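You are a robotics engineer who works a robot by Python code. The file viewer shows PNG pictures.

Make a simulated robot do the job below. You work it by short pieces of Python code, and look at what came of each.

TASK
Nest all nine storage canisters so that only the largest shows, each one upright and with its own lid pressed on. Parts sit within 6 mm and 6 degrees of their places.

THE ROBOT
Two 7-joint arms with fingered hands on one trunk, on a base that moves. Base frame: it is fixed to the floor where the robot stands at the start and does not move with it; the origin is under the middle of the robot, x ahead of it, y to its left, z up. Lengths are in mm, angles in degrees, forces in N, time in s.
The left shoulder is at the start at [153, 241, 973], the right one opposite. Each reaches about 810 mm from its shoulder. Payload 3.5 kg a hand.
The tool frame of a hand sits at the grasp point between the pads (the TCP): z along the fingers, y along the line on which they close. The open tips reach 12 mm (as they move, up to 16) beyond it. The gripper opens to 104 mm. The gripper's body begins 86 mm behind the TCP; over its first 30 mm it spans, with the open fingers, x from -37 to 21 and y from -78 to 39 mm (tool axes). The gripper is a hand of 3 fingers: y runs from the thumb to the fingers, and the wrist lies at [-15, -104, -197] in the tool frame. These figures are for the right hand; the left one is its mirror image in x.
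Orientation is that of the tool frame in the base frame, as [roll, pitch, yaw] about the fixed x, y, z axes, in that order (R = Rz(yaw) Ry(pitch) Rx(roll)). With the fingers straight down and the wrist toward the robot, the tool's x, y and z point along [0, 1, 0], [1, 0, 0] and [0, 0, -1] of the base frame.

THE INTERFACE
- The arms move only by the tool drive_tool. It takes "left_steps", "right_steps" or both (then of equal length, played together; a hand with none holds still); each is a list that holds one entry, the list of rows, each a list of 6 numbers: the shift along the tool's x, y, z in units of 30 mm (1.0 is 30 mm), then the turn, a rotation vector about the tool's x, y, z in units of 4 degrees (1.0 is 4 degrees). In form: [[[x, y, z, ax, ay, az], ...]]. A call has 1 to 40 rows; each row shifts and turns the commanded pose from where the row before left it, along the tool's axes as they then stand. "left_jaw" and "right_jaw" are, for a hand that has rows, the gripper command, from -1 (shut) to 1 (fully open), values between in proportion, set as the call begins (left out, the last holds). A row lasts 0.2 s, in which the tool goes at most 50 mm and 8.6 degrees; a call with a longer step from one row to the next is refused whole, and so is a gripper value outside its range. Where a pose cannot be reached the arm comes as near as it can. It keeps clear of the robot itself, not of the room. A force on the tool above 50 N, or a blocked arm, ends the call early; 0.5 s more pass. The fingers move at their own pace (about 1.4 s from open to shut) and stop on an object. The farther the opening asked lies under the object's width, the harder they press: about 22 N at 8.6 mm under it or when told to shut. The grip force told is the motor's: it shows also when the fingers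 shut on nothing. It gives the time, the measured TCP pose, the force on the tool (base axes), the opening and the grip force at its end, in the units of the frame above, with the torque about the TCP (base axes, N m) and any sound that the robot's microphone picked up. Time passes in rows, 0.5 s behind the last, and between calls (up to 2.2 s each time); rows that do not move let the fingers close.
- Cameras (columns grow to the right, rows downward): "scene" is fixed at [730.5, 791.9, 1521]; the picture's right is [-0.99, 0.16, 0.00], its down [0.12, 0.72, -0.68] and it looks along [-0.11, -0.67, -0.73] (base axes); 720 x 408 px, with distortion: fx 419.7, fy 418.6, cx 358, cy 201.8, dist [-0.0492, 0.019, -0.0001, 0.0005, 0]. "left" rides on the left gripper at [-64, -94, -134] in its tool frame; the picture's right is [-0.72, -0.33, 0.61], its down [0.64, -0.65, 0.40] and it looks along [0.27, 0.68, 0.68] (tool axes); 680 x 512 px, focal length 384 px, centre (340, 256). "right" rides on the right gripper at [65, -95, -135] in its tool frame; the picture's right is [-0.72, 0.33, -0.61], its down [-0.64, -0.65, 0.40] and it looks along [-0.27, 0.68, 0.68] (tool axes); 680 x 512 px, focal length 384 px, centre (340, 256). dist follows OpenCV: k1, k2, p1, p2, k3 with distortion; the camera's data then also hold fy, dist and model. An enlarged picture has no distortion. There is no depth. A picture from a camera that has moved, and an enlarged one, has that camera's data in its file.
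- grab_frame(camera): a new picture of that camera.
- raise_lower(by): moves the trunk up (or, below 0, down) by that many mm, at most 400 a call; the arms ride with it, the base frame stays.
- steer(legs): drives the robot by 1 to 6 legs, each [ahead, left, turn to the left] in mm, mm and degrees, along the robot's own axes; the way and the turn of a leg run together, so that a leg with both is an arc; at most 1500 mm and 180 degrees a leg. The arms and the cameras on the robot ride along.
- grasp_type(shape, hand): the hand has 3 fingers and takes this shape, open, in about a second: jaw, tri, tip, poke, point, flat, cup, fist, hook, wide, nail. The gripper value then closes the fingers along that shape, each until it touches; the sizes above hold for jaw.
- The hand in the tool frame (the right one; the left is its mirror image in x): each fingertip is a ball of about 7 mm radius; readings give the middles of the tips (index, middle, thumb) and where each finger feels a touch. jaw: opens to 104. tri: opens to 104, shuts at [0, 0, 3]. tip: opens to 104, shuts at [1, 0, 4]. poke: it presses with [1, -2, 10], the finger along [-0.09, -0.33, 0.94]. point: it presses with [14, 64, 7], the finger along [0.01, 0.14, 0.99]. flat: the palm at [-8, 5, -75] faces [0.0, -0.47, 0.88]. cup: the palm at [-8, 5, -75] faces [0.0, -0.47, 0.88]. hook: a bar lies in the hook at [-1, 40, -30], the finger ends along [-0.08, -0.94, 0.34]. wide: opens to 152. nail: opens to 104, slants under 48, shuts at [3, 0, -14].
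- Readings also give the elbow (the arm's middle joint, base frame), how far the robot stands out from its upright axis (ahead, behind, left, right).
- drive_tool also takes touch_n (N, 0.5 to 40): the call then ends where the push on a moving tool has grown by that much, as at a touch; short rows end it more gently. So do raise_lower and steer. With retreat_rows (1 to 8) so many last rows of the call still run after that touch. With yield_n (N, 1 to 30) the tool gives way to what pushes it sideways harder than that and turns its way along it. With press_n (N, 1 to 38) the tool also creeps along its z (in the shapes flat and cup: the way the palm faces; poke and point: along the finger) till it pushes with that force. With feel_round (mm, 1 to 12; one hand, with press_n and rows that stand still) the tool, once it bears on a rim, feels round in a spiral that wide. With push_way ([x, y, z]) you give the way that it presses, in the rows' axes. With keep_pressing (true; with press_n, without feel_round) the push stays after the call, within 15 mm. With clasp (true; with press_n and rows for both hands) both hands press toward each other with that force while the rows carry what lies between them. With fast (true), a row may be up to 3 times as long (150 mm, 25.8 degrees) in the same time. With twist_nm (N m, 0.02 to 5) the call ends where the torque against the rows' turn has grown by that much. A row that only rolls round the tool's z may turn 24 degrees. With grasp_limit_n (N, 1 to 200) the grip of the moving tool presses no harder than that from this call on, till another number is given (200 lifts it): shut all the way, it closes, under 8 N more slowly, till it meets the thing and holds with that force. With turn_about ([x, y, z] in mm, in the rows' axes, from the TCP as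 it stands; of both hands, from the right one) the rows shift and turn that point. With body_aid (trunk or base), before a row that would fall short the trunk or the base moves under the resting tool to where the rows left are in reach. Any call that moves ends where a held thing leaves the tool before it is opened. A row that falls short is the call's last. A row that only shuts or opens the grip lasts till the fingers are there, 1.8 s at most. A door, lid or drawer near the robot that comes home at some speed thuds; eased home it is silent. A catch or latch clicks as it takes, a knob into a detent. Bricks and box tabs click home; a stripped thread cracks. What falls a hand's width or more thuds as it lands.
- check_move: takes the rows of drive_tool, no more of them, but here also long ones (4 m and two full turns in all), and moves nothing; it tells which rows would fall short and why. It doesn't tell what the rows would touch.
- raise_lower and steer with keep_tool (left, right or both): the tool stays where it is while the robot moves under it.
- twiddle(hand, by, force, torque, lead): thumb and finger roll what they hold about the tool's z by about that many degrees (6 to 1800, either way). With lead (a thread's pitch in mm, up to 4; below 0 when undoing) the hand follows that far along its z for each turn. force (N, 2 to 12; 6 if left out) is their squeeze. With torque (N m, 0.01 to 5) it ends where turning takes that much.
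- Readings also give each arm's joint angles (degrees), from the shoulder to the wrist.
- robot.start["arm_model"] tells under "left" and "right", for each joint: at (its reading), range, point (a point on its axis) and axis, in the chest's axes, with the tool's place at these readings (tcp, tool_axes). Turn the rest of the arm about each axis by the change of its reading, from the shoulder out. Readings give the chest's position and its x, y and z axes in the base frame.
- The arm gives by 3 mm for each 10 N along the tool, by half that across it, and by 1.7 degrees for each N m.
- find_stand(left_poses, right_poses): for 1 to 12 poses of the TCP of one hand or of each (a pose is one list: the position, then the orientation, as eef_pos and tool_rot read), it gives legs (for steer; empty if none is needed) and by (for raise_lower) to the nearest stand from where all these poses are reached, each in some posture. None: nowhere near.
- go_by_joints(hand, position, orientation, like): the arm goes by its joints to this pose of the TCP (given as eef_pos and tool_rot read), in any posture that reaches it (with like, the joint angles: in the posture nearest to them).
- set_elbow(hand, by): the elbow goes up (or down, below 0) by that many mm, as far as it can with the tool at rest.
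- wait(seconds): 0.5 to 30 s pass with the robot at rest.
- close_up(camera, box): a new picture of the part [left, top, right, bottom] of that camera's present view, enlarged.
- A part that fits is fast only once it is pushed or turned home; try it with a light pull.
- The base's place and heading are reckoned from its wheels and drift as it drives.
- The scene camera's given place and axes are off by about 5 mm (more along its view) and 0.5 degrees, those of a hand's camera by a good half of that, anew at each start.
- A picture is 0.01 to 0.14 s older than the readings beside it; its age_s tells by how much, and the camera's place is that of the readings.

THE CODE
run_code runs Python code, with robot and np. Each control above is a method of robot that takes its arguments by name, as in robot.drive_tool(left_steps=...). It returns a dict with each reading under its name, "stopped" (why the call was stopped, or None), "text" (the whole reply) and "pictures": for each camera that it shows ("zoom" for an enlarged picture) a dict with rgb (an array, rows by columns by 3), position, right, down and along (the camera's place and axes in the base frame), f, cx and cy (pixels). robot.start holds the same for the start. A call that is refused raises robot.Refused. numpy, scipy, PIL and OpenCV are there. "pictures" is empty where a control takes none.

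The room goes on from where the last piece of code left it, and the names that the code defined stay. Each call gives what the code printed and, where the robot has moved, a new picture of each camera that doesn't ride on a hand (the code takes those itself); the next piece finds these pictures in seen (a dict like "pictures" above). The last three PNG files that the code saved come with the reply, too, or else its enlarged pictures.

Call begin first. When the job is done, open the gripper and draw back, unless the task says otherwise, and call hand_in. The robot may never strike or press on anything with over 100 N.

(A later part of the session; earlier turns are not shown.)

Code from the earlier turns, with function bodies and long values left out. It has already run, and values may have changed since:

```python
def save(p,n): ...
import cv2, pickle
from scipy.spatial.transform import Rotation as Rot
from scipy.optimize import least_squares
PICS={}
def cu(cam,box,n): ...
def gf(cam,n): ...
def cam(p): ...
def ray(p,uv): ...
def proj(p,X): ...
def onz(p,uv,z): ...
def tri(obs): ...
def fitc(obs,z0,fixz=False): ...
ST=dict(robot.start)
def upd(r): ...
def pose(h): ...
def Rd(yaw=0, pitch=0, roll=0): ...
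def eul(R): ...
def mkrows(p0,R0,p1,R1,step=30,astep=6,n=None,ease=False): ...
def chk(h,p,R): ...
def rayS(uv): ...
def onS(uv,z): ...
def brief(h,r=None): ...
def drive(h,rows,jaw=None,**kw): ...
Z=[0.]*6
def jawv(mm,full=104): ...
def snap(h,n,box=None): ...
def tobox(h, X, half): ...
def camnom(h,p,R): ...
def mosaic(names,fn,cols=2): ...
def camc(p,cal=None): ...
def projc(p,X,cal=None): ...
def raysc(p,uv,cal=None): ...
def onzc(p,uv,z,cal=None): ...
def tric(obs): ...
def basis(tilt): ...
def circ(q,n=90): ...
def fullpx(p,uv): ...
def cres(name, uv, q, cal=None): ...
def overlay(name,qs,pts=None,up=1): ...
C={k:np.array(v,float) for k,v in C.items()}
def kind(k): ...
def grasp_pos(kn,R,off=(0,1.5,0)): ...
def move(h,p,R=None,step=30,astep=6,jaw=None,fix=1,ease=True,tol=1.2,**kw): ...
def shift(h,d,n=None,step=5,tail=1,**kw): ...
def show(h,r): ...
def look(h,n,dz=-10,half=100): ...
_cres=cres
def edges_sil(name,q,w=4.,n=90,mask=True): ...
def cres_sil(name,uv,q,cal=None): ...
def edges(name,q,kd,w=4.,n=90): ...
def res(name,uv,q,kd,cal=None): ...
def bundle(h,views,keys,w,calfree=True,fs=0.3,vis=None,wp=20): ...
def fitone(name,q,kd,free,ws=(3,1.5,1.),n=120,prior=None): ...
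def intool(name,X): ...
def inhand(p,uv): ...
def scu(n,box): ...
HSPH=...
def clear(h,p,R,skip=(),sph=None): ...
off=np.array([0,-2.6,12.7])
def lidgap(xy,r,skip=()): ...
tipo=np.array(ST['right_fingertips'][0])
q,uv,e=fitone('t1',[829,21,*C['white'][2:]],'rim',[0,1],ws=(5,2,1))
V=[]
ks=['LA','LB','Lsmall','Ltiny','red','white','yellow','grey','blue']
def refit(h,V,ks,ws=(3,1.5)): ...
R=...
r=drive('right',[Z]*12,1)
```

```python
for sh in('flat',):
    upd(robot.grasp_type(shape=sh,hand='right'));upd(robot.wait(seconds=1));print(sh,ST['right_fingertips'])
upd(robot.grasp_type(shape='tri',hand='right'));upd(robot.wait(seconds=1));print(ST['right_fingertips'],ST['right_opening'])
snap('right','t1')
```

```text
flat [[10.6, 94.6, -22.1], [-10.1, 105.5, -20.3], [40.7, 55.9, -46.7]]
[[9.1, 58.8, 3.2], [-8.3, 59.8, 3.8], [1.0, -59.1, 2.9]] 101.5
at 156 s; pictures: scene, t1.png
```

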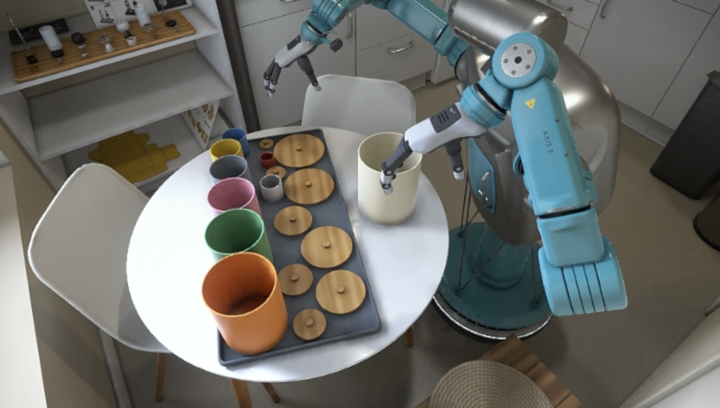

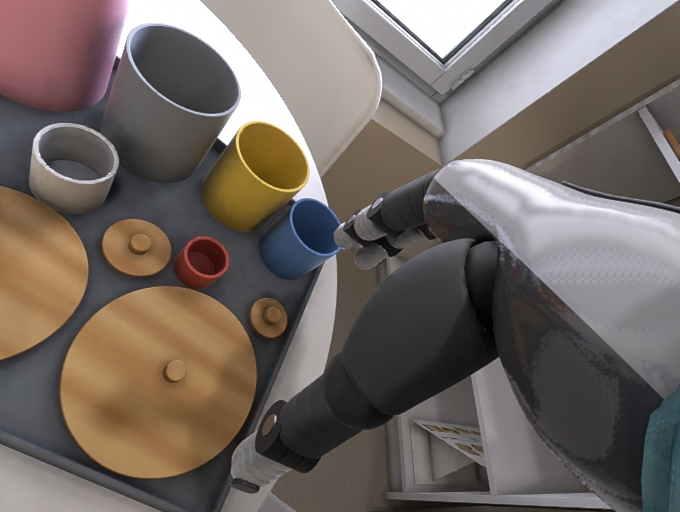

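```python
def zbox(h,c,r,m=1.35):
    p,R=pose(h);cn=camnom(h,p,R);cn['hand']=h
    uv=projc(cn,circ([*c[:3],r*m+3],24));lo=np.maximum(uv.min(0),[0,0]);hi=np.minimum(uv.max(0),[680,512])
    return [float(lo[0]),float(lo[1]),float(hi[0]),float(hi[1])]
def lookc(h,n,c,r,m=1.35):return snap(h,n,zbox(h,c,r,m))
HELD={}
def hover(h,q,R,dz=20,aim=(0,-0.5,12.7),step=20):
    p=np.array(q[:3])-R@np.array(aim)
    move(h,p+[0,0,dz],R,step=step,fix=0);drive(h,[Z]*2)
    lookc(h,'h0',q,q[3]);qq,uv,e=fitone('h0',q[:4],'lid',[0,1]);print('seen',qq,len(uv),round(e,3),'shift',qq[:2]-q[:2])
    return qq,overlay('h0',[qq],uv)
def down(h,q,R,aim=(0,-0.5,12.7),press=3):
    p=np.array(q[:3])-R@np.array(aim);p0,R0=pose(h)
    d=p+[0,0,2.5]-p0
    if np.linalg.norm(d[:2])>0.6:shift(h,[d[0],d[1],0],n=1,tail=0)
    r=shift(h,[0,0,d[2]],step=4,touch_n=4)
    if r['stopped']:print('early',r['stopped'])
    r=drive(h,[Z]*8,press_n=press);st(h)
    return r
def st(h):
    print(' ',np.array(ST[h+'_eef_pos']),np.array(ST[h+'_tool_rot']),'F',ST[h+'_contact_force'],'mF',ST.get(h+'_mean force'),'T',ST[h+'_ft_torque'],'open',ST[h+'_opening'],'gf',ST[h+'_gripper_force'],'stop',ST.get('stopped'))
    ex=[l for l in ST['text'].split('\n') if not l.startswith(('left_','right_','t:','trunk','robot x','stands','chest')) and 'allow a turn' not in l or l.startswith((h+'_fingertips',h+'_touch'))]
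    print('   ',' | '.join(ex))
def close(h,q,lim=12,press=3):
    r=drive(h,[Z]*6,-1,press_n=press,grasp_limit_n=lim);st(h)
    lookc(h,'g0',q,q[3]);qq,uv,e=fitone('g0',q[:4],'lid',[0,1],ws=(4,2,1));o=intool('g0',qq)
    print('closed',qq,len(uv),round(e,3),'off',o);p,R=pose(h);HELD[h]=dict(off=o,n=R.T@[0,0,1.],r=q[3]);return overlay('g0',[qq],uv)
def tilt_of(n):
    ax=np.cross([0,0,1.],n);s=np.linalg.norm(ax);return np.degrees(ax/max(s,1e-9)*np.arcsin(s))[:2]
def heldq(h):
    p,R=pose(h);H=HELD[h];return np.r_[p+R@H['off'],H['r'],tilt_of(R@H['n'])]
def inhandfit(h,n='g1',store=True):
    q=heldq(h);lookc(h,n,q,q[3])
    qq,uv,e=fitone(n,q,'lid',[0,1,2,4,5],ws=(4,2,1),prior=lambda x:np.r_[(x[2]-q[2])*0.08,(x[4:6]-q[4:6])*0.02])
    o=intool(n,qq);print('held',qq,len(uv),round(e,3),'off',o)
    if store:p,R=pose(h);HELD[h].update(off=o,n=R.T@basis(qq[4:6])[:,2])
    return overlay(n,[qq],uv)
drive('right',[Z]*8,jawv(20));print(ST['right_fingertips'])
R=Rd(-35,1)
move('right',[825,-178,840],R,fix=0)
q,i0=hover('right',C['Ltiny'],R)
down('right',q,R)
i1=close('right',q)
shift('right',[0,0,16],step=4,tail=2);st('right')
i2=inhandfit('right')
mosaic([i0,i1,i2],'m.png')
```

```text
[[9.5, 16.4, 4.8], [-9.5, 16.3, 3.5], [-0.1, -18.9, 3.2]]
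seen [ 837.33 -178.3   744.6    19.9 ] 86 0.203 shift [-0.58  0.4 ]
  [ 838.6 -178.4  755.5] [178.8  -0.1  55.1] F [-0.5, -0.1, 2.5] mF [-0.01, -0.27, 1.89] T [-0.07, -0.02, -0.01] open 21.6 gf 0.1 stop None
    right_fingertips: [[9.5, 16.4, 4.8], [-9.5, 16.3, 3.5], [-0.1, -18.9, 3.2]] | right_touch: [-, [-11.9, 14.9, 11.9], [-2.0, -19.1, 11.7]]
  [ 837.8 -177.6  756.4] [179.   -0.2  55.2] F [-1.9, 1.6, 3.4] mF [0.11, -0.27, 3.67] T [0.05, 0.07, -0.03] open 13.7 gf 5.2 stop None
    right_fingertips: [[7.9, 13.0, 2.8], [-8.3, 7.7, 4.2], [-0.1, -18.9, 3.2]] | right_touch: [-, [-7.0, 4.1, 5.9], [0.6, -22.9, 12.6]]
closed [ 836.98 -175.9   744.6    19.9 ] 43 0.036 off [ 0.89 -1.85 11.77]
  [ 838.7 -179.7  772. ] [178.9  -0.1  55.1] F [0.8, -0.4, -0.1] mF [-0.06, -0.02, 0.07] T [0.02, -0.01, 0.0] open 7.8 gf 8.2 stop None
    right_fingertips: [[8.6, 8.6, 3.4], [-9.3, 6.4, 3.5], [1.9, -14.9, 2.5]] | right_touch: [[5.7, 4.7, 5.6], [-5.1, 3.3, 6.0], [1.3, -9.2, 4.5]]
held [ 838.55 -175.71  760.     19.9     1.97    3.29] 46 0.017 off [ 3.16 -2.64 11.96]
at 170 s; pictures: scene, g0.png, g1.png, m.png
```

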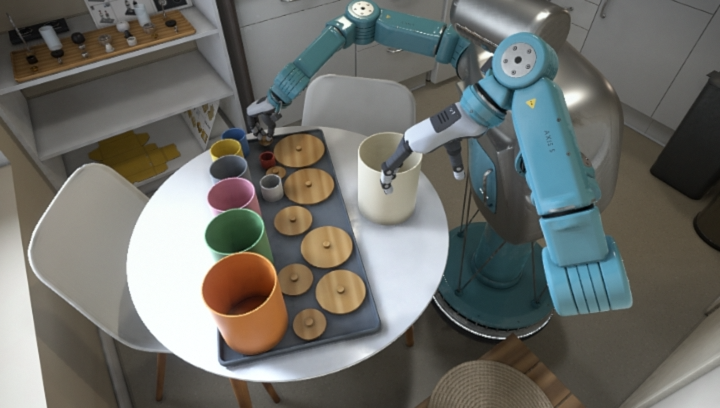

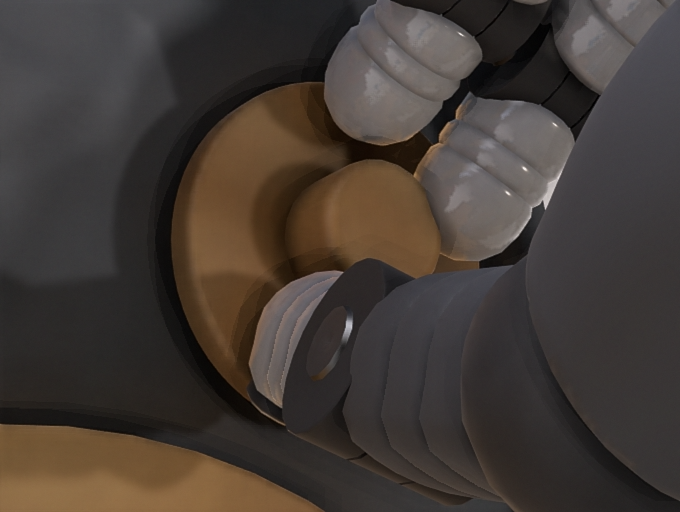

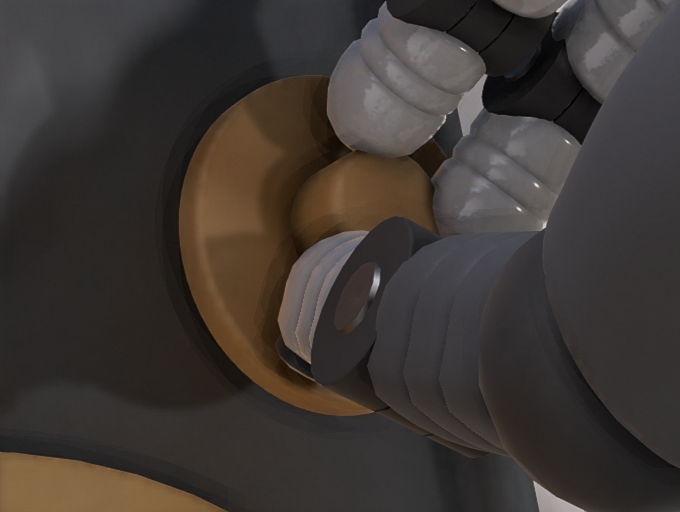

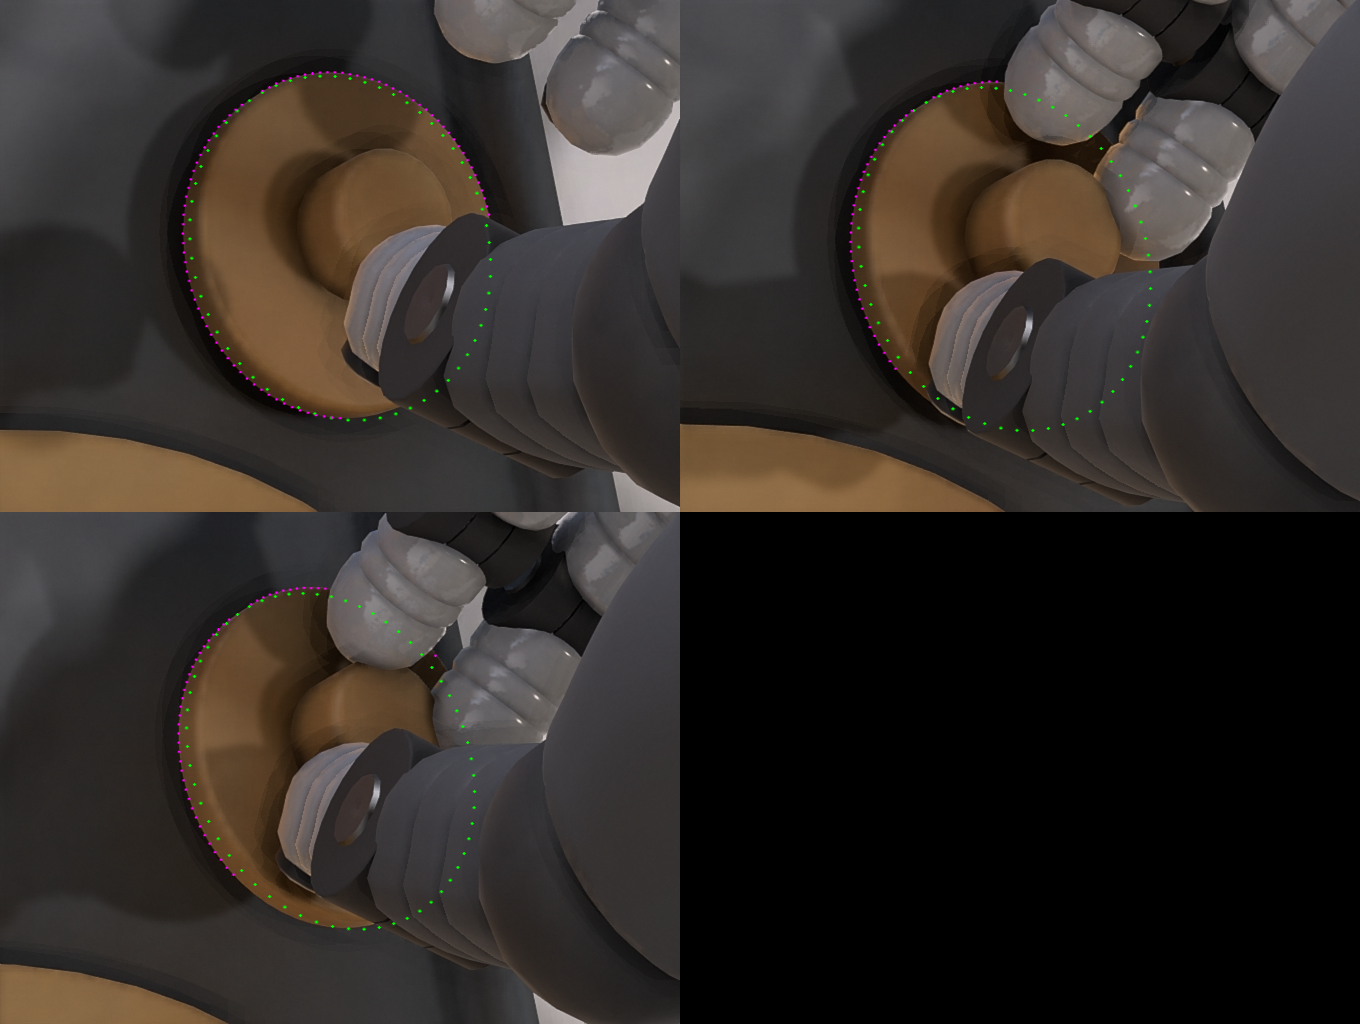

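```python
def sbox(c,r,m=1.5):
    p=PICS['S0'];o,Rc=cam(p);X=circ([*c[:3],r*m+5],16)
    uv,_=cv2.projectPoints((X-o)@Rc.T,np.zeros(3),np.zeros(3),np.array([[p['f'],0,p['cx']],[0,p['fy'],p['cy']],[0,0,1]]),np.array(p['dist'],float));uv=uv[:,0]
    c=uv.mean(0);hh=max(34,np.ptp(uv[:,1])/2,np.ptp(uv[:,0])/2*408/720);w=hh*720/408
    c=np.clip(c,[w,hh],[720-w,408-hh]);return [float(c[0]-w),float(c[1]-hh),float(c[0]+w),float(c[1]+hh)]
def inhandfit(h,n='g1',store=True,scene=True,q=None):
    if q is None:q=heldq(h)
    lookc(h,n,q,q[3]);names=[n]
    if scene:scu(n+'s',sbox(q,q[3]));names.append(n+'s')
    x=np.r_[q[[0,1,2,4,5]],0,0,0]
    def Q(x,v):
        a=np.r_[x[:3],q[3],x[3:5]]
        if v!=n:a[:3]+=x[5:8]
        return a
    for w in(3.5,2,1,0.7):
        E=[(v,edges_sil(v,Q(x,v),w if v==n else max(w,1.2),160,mask=False)) for v in names];E=[e for e in E if len(e[1])>8]
        f=lambda x:np.r_[np.concatenate([cres_sil(v,uv,Q(x,v))*(1 if v==n else .5) for v,uv in E]),(x[2]-q[2])*.05,(x[3:5]-q[4:6])*.015,x[5:8]*0.15]
        s=least_squares(f,x,loss='cauchy',f_scale=0.1);x=s.x
    qq=Q(x,n);o=intool(n,qq);print('held',qq,[len(e[1]) for e in E],round(np.median(abs(s.fun)),3),'off',o,'sc',x[5:8])
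    if store:p,R=pose(h);HELD[h].update(off=o,n=R.T@basis(qq[4:6])[:,2])
    return [overlay(v,[Q(x,v)],uv) for v,uv in E]
ims=inhandfit('right',scene=False,store=False)
shift('right',[0,0,35],step=8,tail=2);st('right')
ims=inhandfit('right',scene=False,store=False)
ims=inhandfit('right');mosaic(ims,'m.png')
```

```text
held [ 839.59 -177.27  757.32   19.9     1.14    1.87] [88] 0.018 off [ 2.47 -0.94 14.67] sc [0. 0. 0.]
  [ 839.1 -178.2  806. ] [178.9  -0.1  55.1] F [-0.3, 0.0, -0.3] mF [0.03, -0.05, 0.12] T [0.01, 0.01, 0.02] open 7.8 gf 8.1 stop None
    right_fingertips: [[8.6, 8.6, 3.4], [-9.4, 5.4, 3.6], [1.0, -15.2, 3.5]] | right_touch: [[6.5, 5.1, 5.0], [-4.4, 2.1, 7.0], [1.0, -8.5, 4.2]]
held [ 840.22 -176.43  790.82   19.9     1.98    0.71] [89] 0.01 off [ 2.07 -0.38 15.18] sc [0. 0. 0.]
held [ 840.27 -176.53  790.69   19.9     1.7     0.59] [89, 97] 0.034 off [ 2.01 -0.29 15.31] sc [ -0.1  -14.64  -9.9 ]
at 171 s; pictures: scene, g1.png, g1s.png, m.png
```

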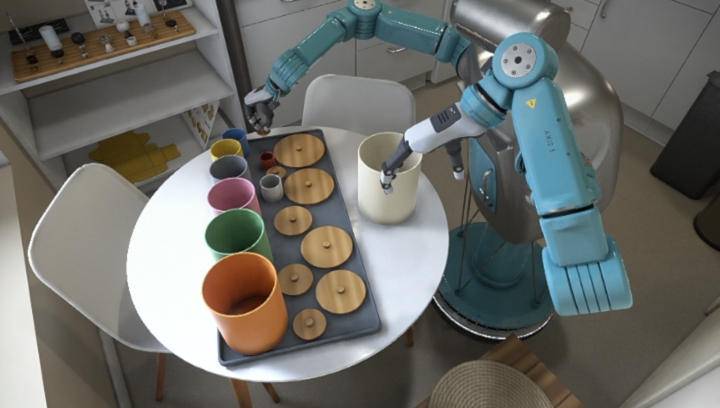

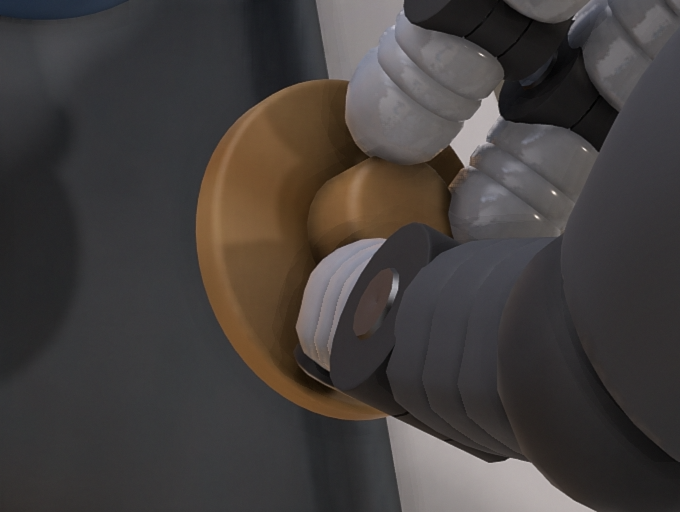

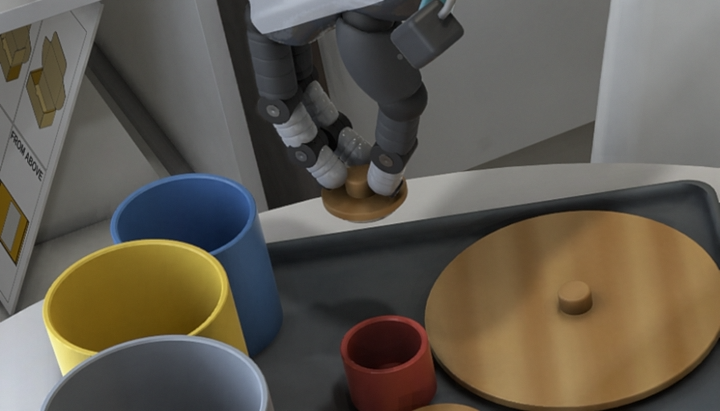

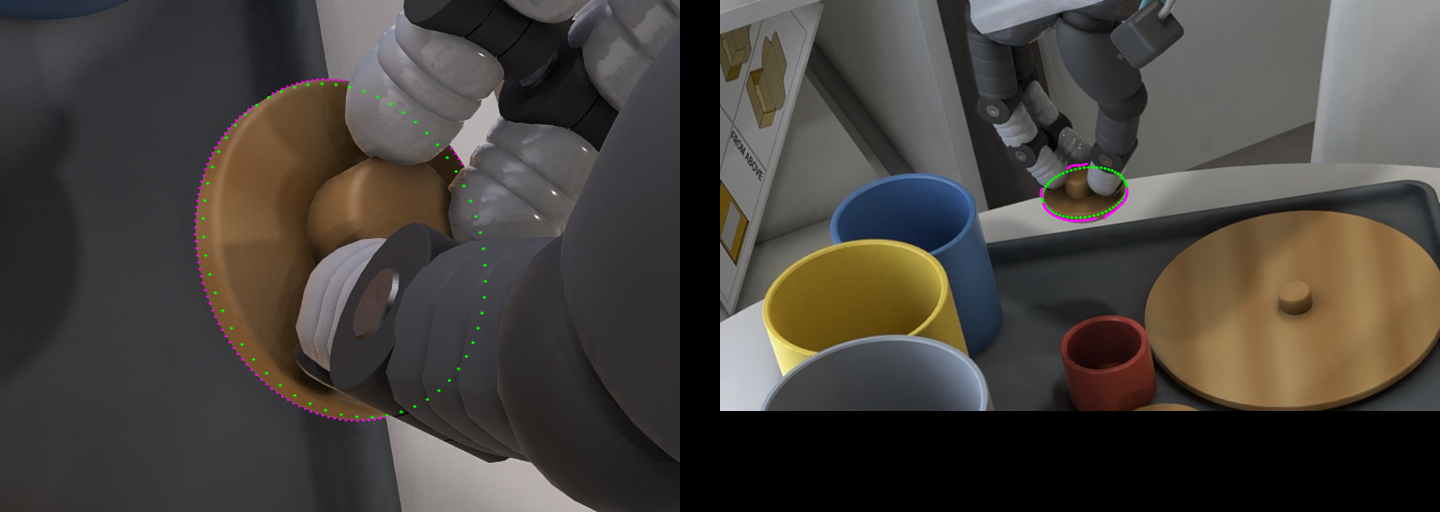

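```python
def rob(r,s):return np.sign(r)*s*np.sqrt(np.log1p((r/s)**2))
def inhandfit(h,n='g1',store=True,scene=True,q=None,zoff=12.6,new=True,sz=0.6,sr=0.25):
    if q is None:q=heldq(h)
    names=[n]+([n+'s'] if scene else [])
    if new:
        lookc(h,n,q,q[3])
        if scene:scu(n+'s',sbox(q,q[3]))
    p,R=PICS[n]['tool']
    x=np.r_[q,0,0,0]
    def Q(x,v):
        a=x[:6].copy()
        if v!=n:a[:3]+=x[6:9]
        return a
    for w in(3.5,2,1,0.7):
        E=[(v,edges_sil(v,Q(x,v),w if v==n else max(w,1.2),160,mask=False)) for v in names];E=[e for e in E if len(e[1])>8]
        f=lambda x:np.r_[np.concatenate([rob(cres_sil(v,uv,Q(x,v)),0.1*max(1,w))/(0.35 if v==n else 1.) for v,uv in E]),((R.T@(x[:3]-p))[2]-zoff)/sz,(x[3]-q[3])/sr,(x[4:6]-q[4:6])/5,x[6:9]/1.]
        s=least_squares(f,x);x=s.x
    qq=Q(x,n);o=intool(n,qq);print('held',qq,[len(e[1]) for e in E],round(np.median(abs(cres_sil(n,E[0][1],qq))),3),'off',o,'sc',x[6:9])
    if store:HELD[h].update(off=o,n=R.T@basis(qq[4:6])[:,2])
    return [overlay(v,[Q(x,v)],uv) for v,uv in E]
ims=inhandfit('right',new=False,scene=False,store=False)
ims=inhandfit('right',new=False)
ims=inhandfit('right',new=False)
```

```text
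held [ 839.52 -174.89  793.17   19.64    2.      1.13] [88] 0.02 off [ 2.93 -1.8  12.81] sc [0. 0. 0.]
held [ 839.52 -174.86  793.19   19.62    1.99    0.95] [88, 100] 0.005 off [ 2.95 -1.81 12.78] sc [-1.    0.   -0.14]
held [ 839.52 -174.86  793.19   19.62    1.99    0.98] [88, 100] 0.005 off [ 2.95 -1.81 12.78] sc [-1.    0.01 -0.15]
at 171 s; pictures: none, as the robot has not moved
```

```python
def levelR(h,yaw):
    R=Rd(yaw,0);n=R@HELD[h]['n'];ax=np.cross(n,[0,0,1.]);s=np.linalg.norm(ax)
    return Rot.from_rotvec(ax/max(s,1e-9)*np.arcsin(s)).as_matrix()@R
def carry(h,c,yaw,step=15,astep=4,fix=0):
    R=levelR(h,yaw);return move(h,np.array(c[:3],float)-R@HELD[h]['off'],R,step=step,astep=astep,fix=fix)
def rimfit(h,k,n='rm',ws=(3,1.5,1),free=(0,1),new=True,q=None):
    if new:lookc(h,n,C[k],C[k][3]+3,1.2)
    q=(C[k] if q is None else q).copy();free=list(free);hq=heldq(h) if h in HELD else None
    for w in ws:
        uv=edges(n,q,'rim',w,160)
        if hq is not None and len(uv):uv=uv[cres_sil(n,uv,hq)>1.0]
        if len(uv)<10:print('few');return q,overlay(n,[q],uv)
        def f(x):
            a=q.copy();a[free]=x;return _cres(n,uv,a)
        s=least_squares(f,q[free],loss='cauchy',f_scale=.15);q[free]=s.x
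    print('rim',k,q,len(uv),round(np.median(abs(s.fun)),3),'vs map',q[:2]-C[k][:2])
    return q,overlay(n,[q]+([hq] if hq is not None else []),uv)
carry('right',[835.5,-96.2,797],-30,step=10);drive('right',[Z]*2);st('right')
ims=inhandfit('right');q,i2=rimfit('right','red')
print('lid-rim',heldq('right')[:3]-q[:3],heldq('right')[4:])
mosaic(ims+[i2],'m.png')
```

```text
[834.  -99.3 810.5] [177.    0.8  60. ] F [-0.1, 0.1, -0.2] mF [-0.49, -0.48, 0.32] T [0.0, 0.01, -0.01] open 0.0 gf 0.1 stop stopped in row 2 (right hand): the held thing left the tool; the commanded pose is now the measured one
    right_fingertips: [[9.3, 5.4, 4.0], [-8.9, 3.7, 3.9], [0.6, -8.9, 3.2]] | stopped in row 2 (right hand): the held thing left the tool; the commanded pose is now the measured one
held [832.55 -95.06 797.68  19.91   0.95  -0.87] [15, 10] 0.21 off [ 3.12 -4.04 12.58] sc [-0.03 -0.04  0.04]
rim red [834.46 -94.36 766.88  16.63] 64 0.172 vs map [-1.07  1.77]
lid-rim [-1.92 -0.7  30.8 ] [ 0.95 -0.87]
at 175 s; pictures: scene, g1s.png, rm.png, m.png
```

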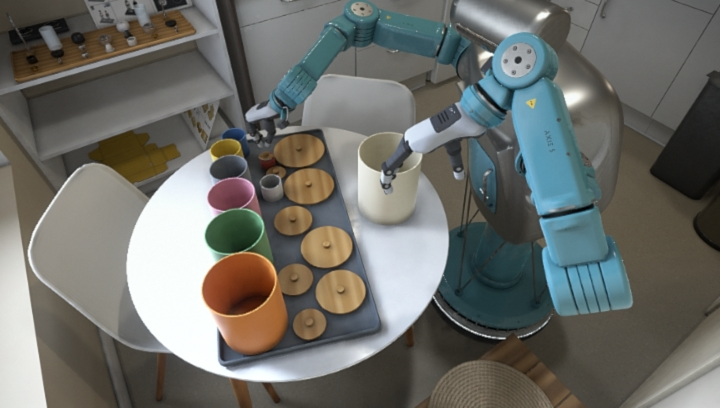

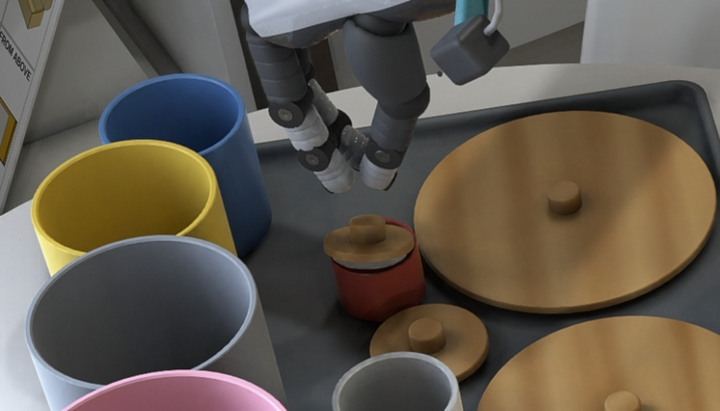

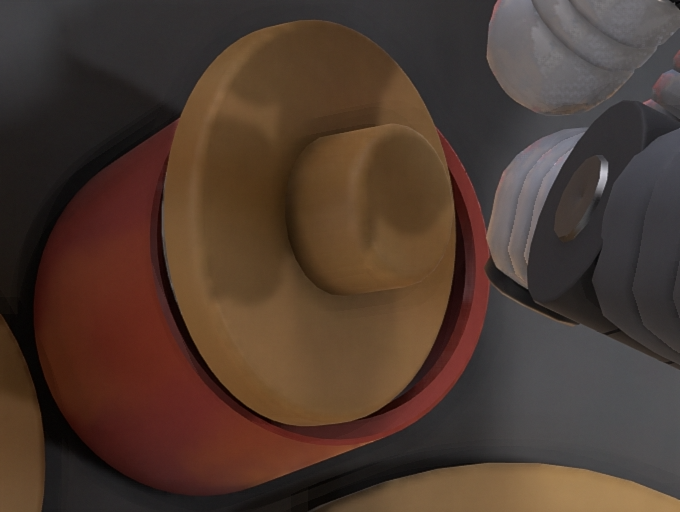

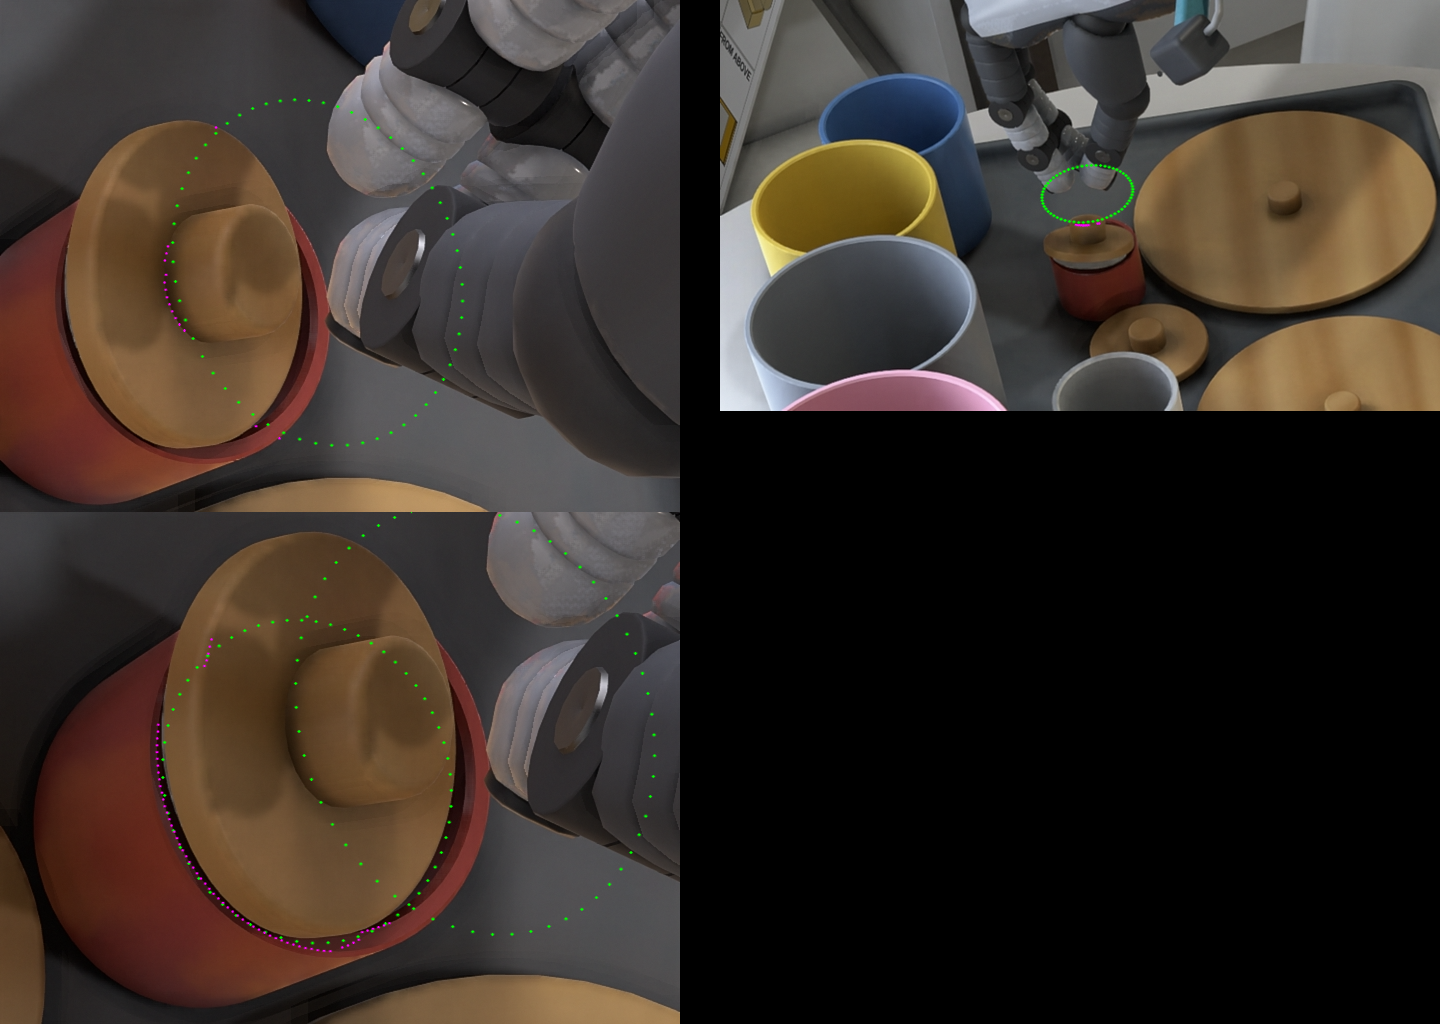

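```python
HELD.pop('right',None)
def freefit(names,q,ws=(4,2,1,0.7),sr=0.1):
    x=np.r_[q,np.zeros(3*len(names))]
    def Q(x,i):
        a=x[:6].copy();a[:3]+=x[6+3*i:9+3*i];return a
    for w in ws:
        E=[(i,v,edges_sil(v,Q(x,i),max(w,1.2) if PICS[v]['hand']=='scene' else w,160,mask=False)) for i,v in enumerate(names)];E=[e for e in E if len(e[2])>8]
        f=lambda x:np.r_[np.concatenate([rob(cres_sil(v,uv,Q(x,i)),0.1*max(1,w))/(1. if PICS[v]['hand']=='scene' else .35) for i,v,uv in E]),(x[3]-q[3])/sr,(x[4:6]-q[4:6])/20,x[6:]/.7]
        s=least_squares(f,x);x=s.x
    print('fit',x[:6],[len(e[2]) for e in E],[round(np.median(abs(cres_sil(v,uv,Q(x,i)))),3) for i,v,uv in E],x[6:])
    return x[:6],[overlay(v,[Q(x,i)],uv) for i,v,uv in E]
pts=[('rm',[(163,200),(178,125),(240,40),(310,20),(390,55),(445,150),(455,240),(420,350),(370,412),(310,426),(230,385),(178,300)]),('g1s',[(323,245),(415,237),(372,262),(345,258),(398,256)])]
s=least_squares(lambda x:np.concatenate([cres_sil(n,np.array(u,float),np.r_[x[:3],19.62,x[3:]]) for n,u in pts]),[838,-90,773,10,0]);print(s.x,s.fun)
qL,ims=freefit(['rm','g1s'],np.r_[s.x[:3],19.62,s.x[3:]],ws=(2,1,.7));mosaic(ims,'m.png')
# red's outer rim from the same picture
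P=onzc('rm',[(489,270),(470,170),(440,390),(380,437),(320,446)],766.9);s=least_squares(lambda c:np.linalg.norm(P[:,:2]-c,axis=1)-19.5,[835,-96]);print(s.x,s.fun)
```

```text
[836.67 -90.92 774.01  20.07  -7.6 ] [-0.06  0.06  0.24  0.27 -0.04  0.21  0.16 -0.67 -0.19 -0.07 -0.98 -0.54 -0.28  1.6   0.78 -0.18  0.05]
fit [836.49 -90.53 773.96  19.65  19.61  -5.29] [154, 141] [np.float64(0.029), np.float64(0.131)] [ 0.34 -0.33  0.43 -0.34  0.33 -0.43]
[836.5  -96.53] [-0.13  0.64 -0.65  0.22  0.6 ]
at 175 s; pictures: m.png
```

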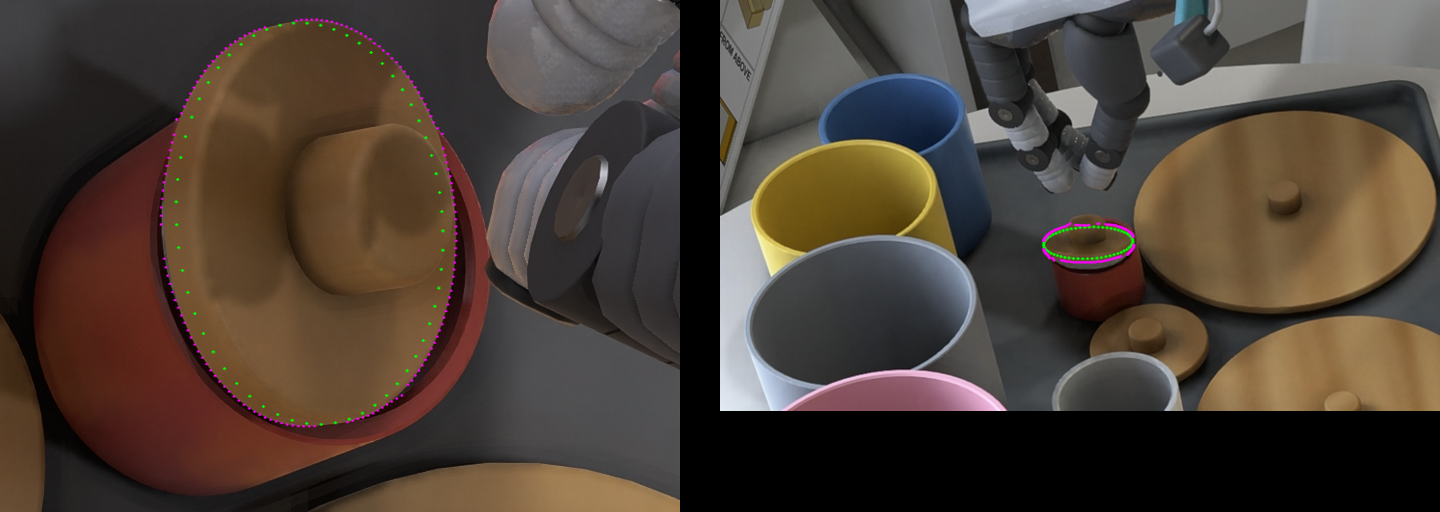

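```python
shift('right',[0,0,20],step=8,tail=0)
move('right',[748,-133,830],Rd(-10,0),step=15,fix=0)
upd(robot.grasp_type(shape='nail',hand='right'));drive('right',[Z]*8,jawv(26));st('right')
R=Rd(-10,0)
AIMN=np.array([2.5,0,-5.])
q,i0=hover('right',C['LA'],R,dz=20,aim=AIMN)
p=q[:3]-R@AIMN;p0,_=pose('right');shift('right',[*(p-p0)[:2],0],n=1)
r=shift('right',[0,0,-25],step=2,touch_n=2);st('right')
look('right','t1',dz=5,half=70);scu('s1',sbox([748,-133,760],20))
```

```text
[ 748.6 -134.7  829.8] [179.8   0.2  80.1] F [-1.2, 0.0, 0.5] mF [-0.05, 0.0, -0.11] T [0.0, -0.01, -0.05] open 27.0 gf 0.0 stop None
    right_fingertips: [[2.2, 20.5, -13.7], [-9.0, -4.9, -47.2], [1.7, -21.3, -15.6]]
seen [ 747.03 -132.86  744.72   71.33] 52 0.148 shift [-1.57  1.11]
  [ 745.9 -134.2  738. ] [-179.9   -0.1   80.1] F [0.2, 0.7, 1.1] mF [0.06, -0.06, 0.27] T [-0.02, -0.02, -0.01] open 26.6 gf 0.2 stop stopped in row 14 (right hand): the force on the tool changed by as much as was asked; the commanded pose now lies on the row's line, as far along as the tool got
    right_fingertips: [[2.2, 20.5, -13.7], [-9.0, -4.9, -47.2], [1.7, -21.3, -15.6]] | right_touch: [[5.4, 16.3, -7.0], -, -] | stopped in row 14 (right hand): the force on the tool changed by as much as was asked; the commanded pose now lies on the row's line, as far along as the tool got
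at 189 s; pictures: scene, h0.png, t1.png, s1.png
```

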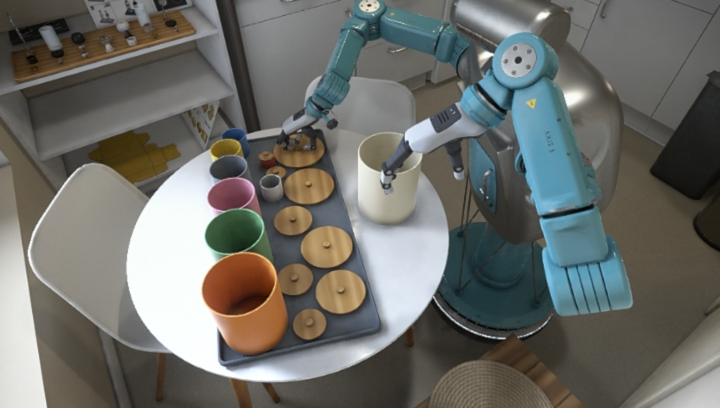

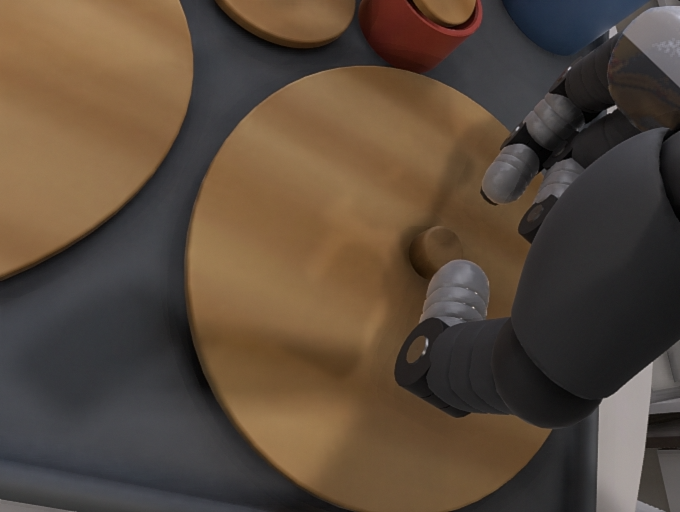

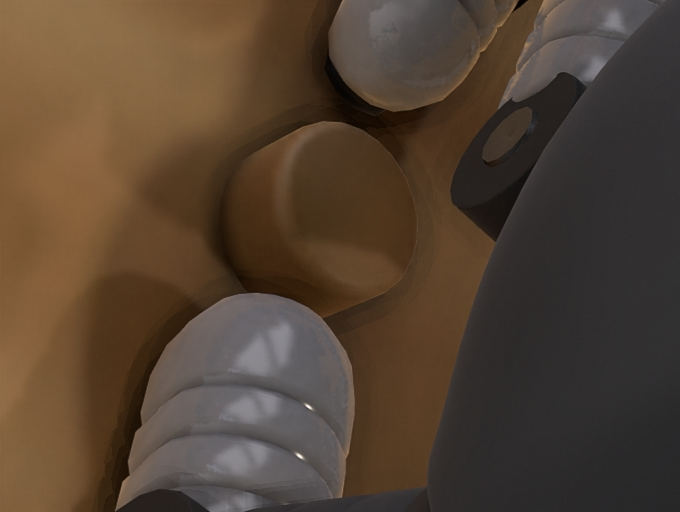

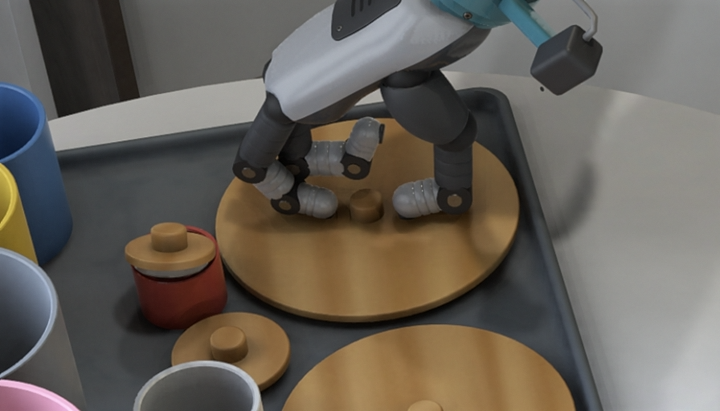

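```python
r=drive('right',[Z]*10,-1,press_n=2,grasp_limit_n=8);st('right')
look('right','t1',dz=5,half=70)
lookc('right','g0',q,q[3],1.1);qq,uv,e=fitone('g0',q[:4],'lid',[0,1],ws=(4,2,1));o=intool('g0',qq);print(qq,e,o)
p,R=pose('right');HELD['right']=dict(off=o,n=R.T@[0,0,1.],r=q[3])
shift('right',[0,0,8],step=2,tail=3);st('right')
ims=inhandfit('right',zoff=o[2],sz=2)
look('right','t2',dz=5,half=70)
upd(robot.wait(seconds=15));st('right')
ims=inhandfit('right',zoff=o[2],sz=2)
look('right','t3',dz=5,half=70)
mosaic(['t1','t2','t3']+ims[1:],'m.png')
```

```text
[ 746.6 -135.   738.3] [-179.9   -0.1   80.1] F [0.3, -0.2, 1.9] mF [0.53, -0.13, 2.16] T [-0.01, -0.04, 0.01] open 10.1 gf 7.5 stop None
    right_fingertips: [[2.9, 11.7, -13.2], [-8.7, -1.4, -59.3], [3.8, -14.0, -14.8]] | right_touch: [[1.4, 6.4, -7.5], -, [1.5, -8.8, -12.2]]
[ 743.91 -134.5   744.72   71.33] 0.1832352605771671 [ 0.05 -2.74 -6.42]
  [ 747.1 -134.7  744.5] [-179.8   -0.1   80.1] F [-0.4, 0.2, -1.2] mF [-0.24, -0.25, -0.53] T [-0.01, -0.01, 0.02] open 9.6 gf 8.4 stop None
    right_fingertips: [[2.9, 11.7, -13.2], [-8.7, -1.4, -59.3], [3.8, -14.0, -14.8]] | right_touch: [[1.1, 6.9, -8.8], -, [1.8, -9.2, -11.8]]
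held [ 747.45 -134.34  749.2    71.26    0.6     1.22] [98, 123] 0.025 off [ 0.43  0.26 -4.7 ] sc [-0.99 -0.05  0.13]
  [ 747.1 -134.7  744.4] [-179.8   -0.1   80.1] F [-0.1, 0.6, -0.1] mF [-0.04, 0.01, -0.51] T [-0.03, 0.02, -0.02] open 10.0 gf 3.4 stop None
    right_fingertips: [[4.3, 11.1, -13.5], [-8.8, -2.3, -55.7], [3.9, -14.7, -14.9]] | right_touch: [[3.0, 6.1, -11.9], -, [2.1, -10.1, -14.1]]
held [ 747.64 -133.4   749.01   71.28    0.92   -1.  ] [99, 123] 0.027 off [ 1.38  0.29 -4.6 ] sc [-1.03 -0.07  0.2 ]
at 208 s; pictures: scene, g1s.png, t3.png, m.png
```

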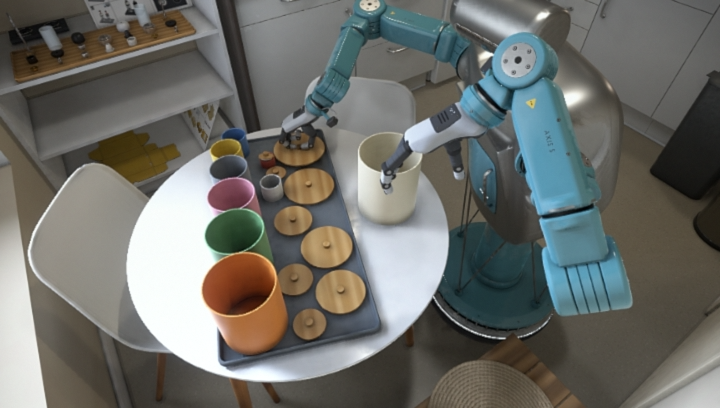

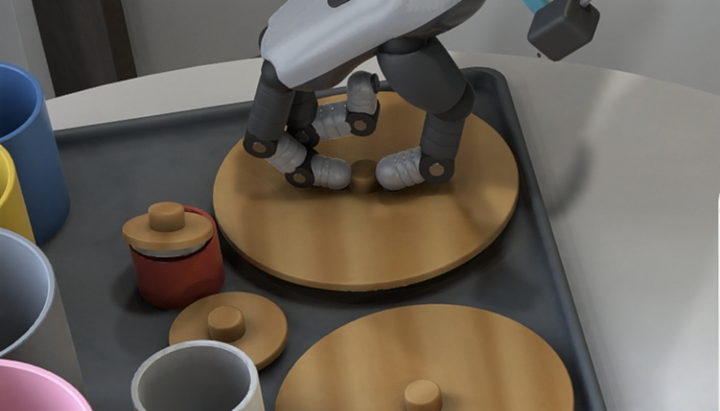

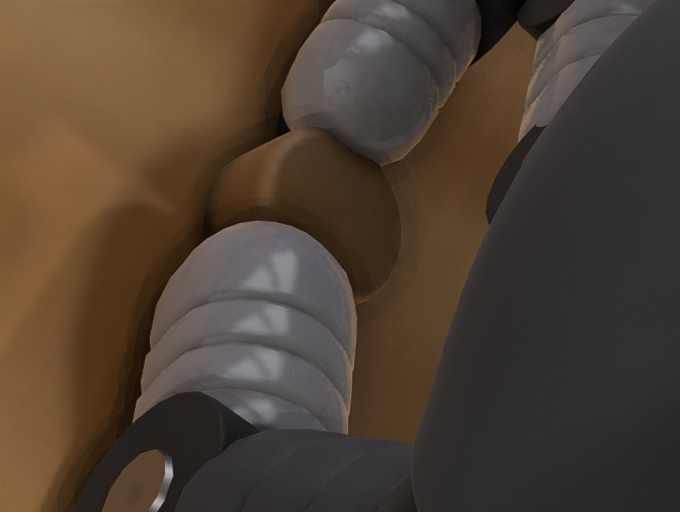

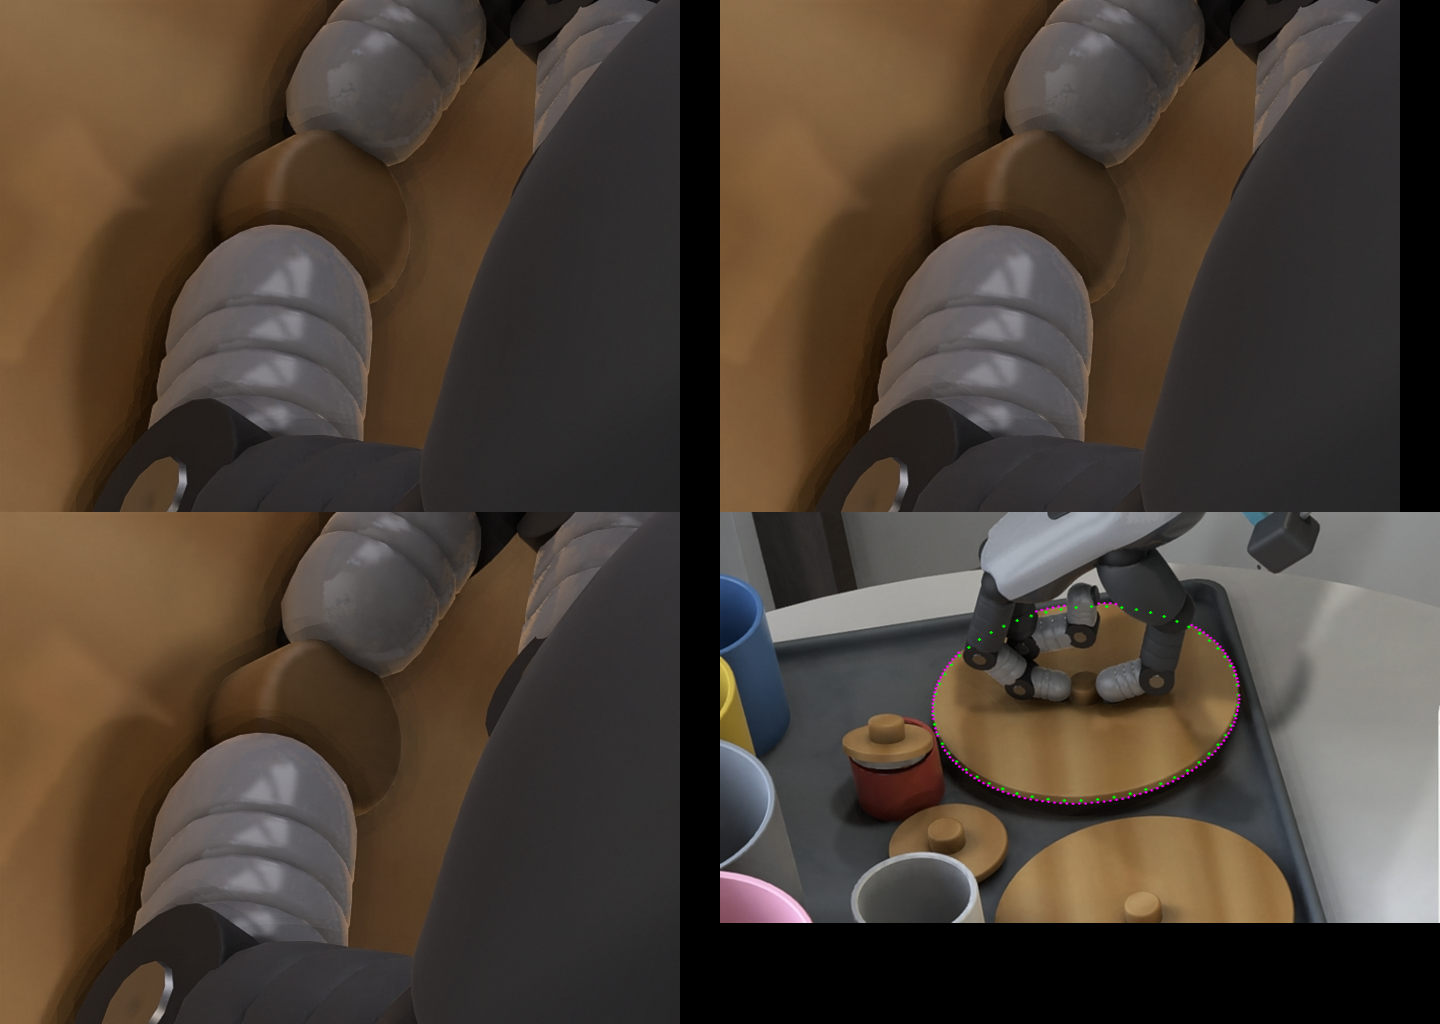

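```python
r=shift('right',[-1,0,-8],step=2,touch_n=2);st('right')
r=drive('right',[Z]*5,jawv(28));st('right')
shift('right',[0,0,50],step=8);HELD.pop('right',None)
lookc('right','h0',C['LA'],72,1.1);q,uv,e=fitone('h0',C['LA'],'lid',[0,1]);print(q,e);C['LA']=q
move('right',[760,-120,850],Rd(0,0),fix=0)
upd(robot.grasp_type(shape='tri',hand='right'));drive('right',[Z]*8,jawv(50));st('right')
for y in(-40,-30,-20,-10,0,60):
    Rt=basis(qL[4:6])@Rd(y,0);S=HSPH.copy();S[:6,1]+=np.array([16,15,13,11,6,0]);S[6:12,1]+=np.array([16,15,13,11,6,0]);S[12:17,1]-=np.array([16,13,10,7,3])
    print(y,clear('right',qL[:3]-Rt@[0,0,3.3],Rt,['red'],S))
```

```text
[ 745.5 -134.4  738.7] [-179.8   -0.1   80.2] F [-0.4, 0.4, 1.0] mF [-0.04, 0.01, -0.51] T [-0.02, -0.02, 0.0] open 10.1 gf 3.5 stop None
    right_fingertips: [[4.3, 11.1, -13.5], [-8.8, -2.3, -55.7], [3.9, -14.7, -14.9]] | right_touch: [[3.0, 5.3, -11.9], -, [1.6, -9.3, -14.0]]
  [ 745.7 -134.9  738.4] [-179.8   -0.1   80.1] F [0.0, 0.4, 0.1] mF [-0.03, 0.21, 0.79] T [0.01, 0.0, -0.01] open 28.5 gf 0.1 stop None
    right_fingertips: [[1.7, 20.6, -13.7], [-8.4, -3.9, -46.7], [0.7, -21.0, -15.2]] | right_touch: [[6.3, 16.6, -7.2], -, -]
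[ 745.21 -131.98  744.72   71.33] 0.11314603370779794
  [ 759.8 -118.   849. ] [180.   -0.1  90. ] F [0.4, 0.5, 0.0] mF [0.05, 0.08, 0.12] T [0.0, -0.02, 0.02] open 50.1 gf 0.1 stop None
    right_fingertips: [[8.8, 32.5, 4.2], [-9.1, 31.6, 4.2], [0.1, -33.8, 2.5]]
-40 {'blue': 10.0, 'yellow': 22.8}
-30 {'blue': 6.3, 'yellow': 17.9}
-20 {'blue': 5.7, 'yellow': 13.6}
-10 {'blue': 8.3, 'yellow': 11.1}
0 {'blue': 13.6, 'yellow': 6.0}
60 {'yellow': 19.2}
at 219 s; pictures: scene, h0.png
```

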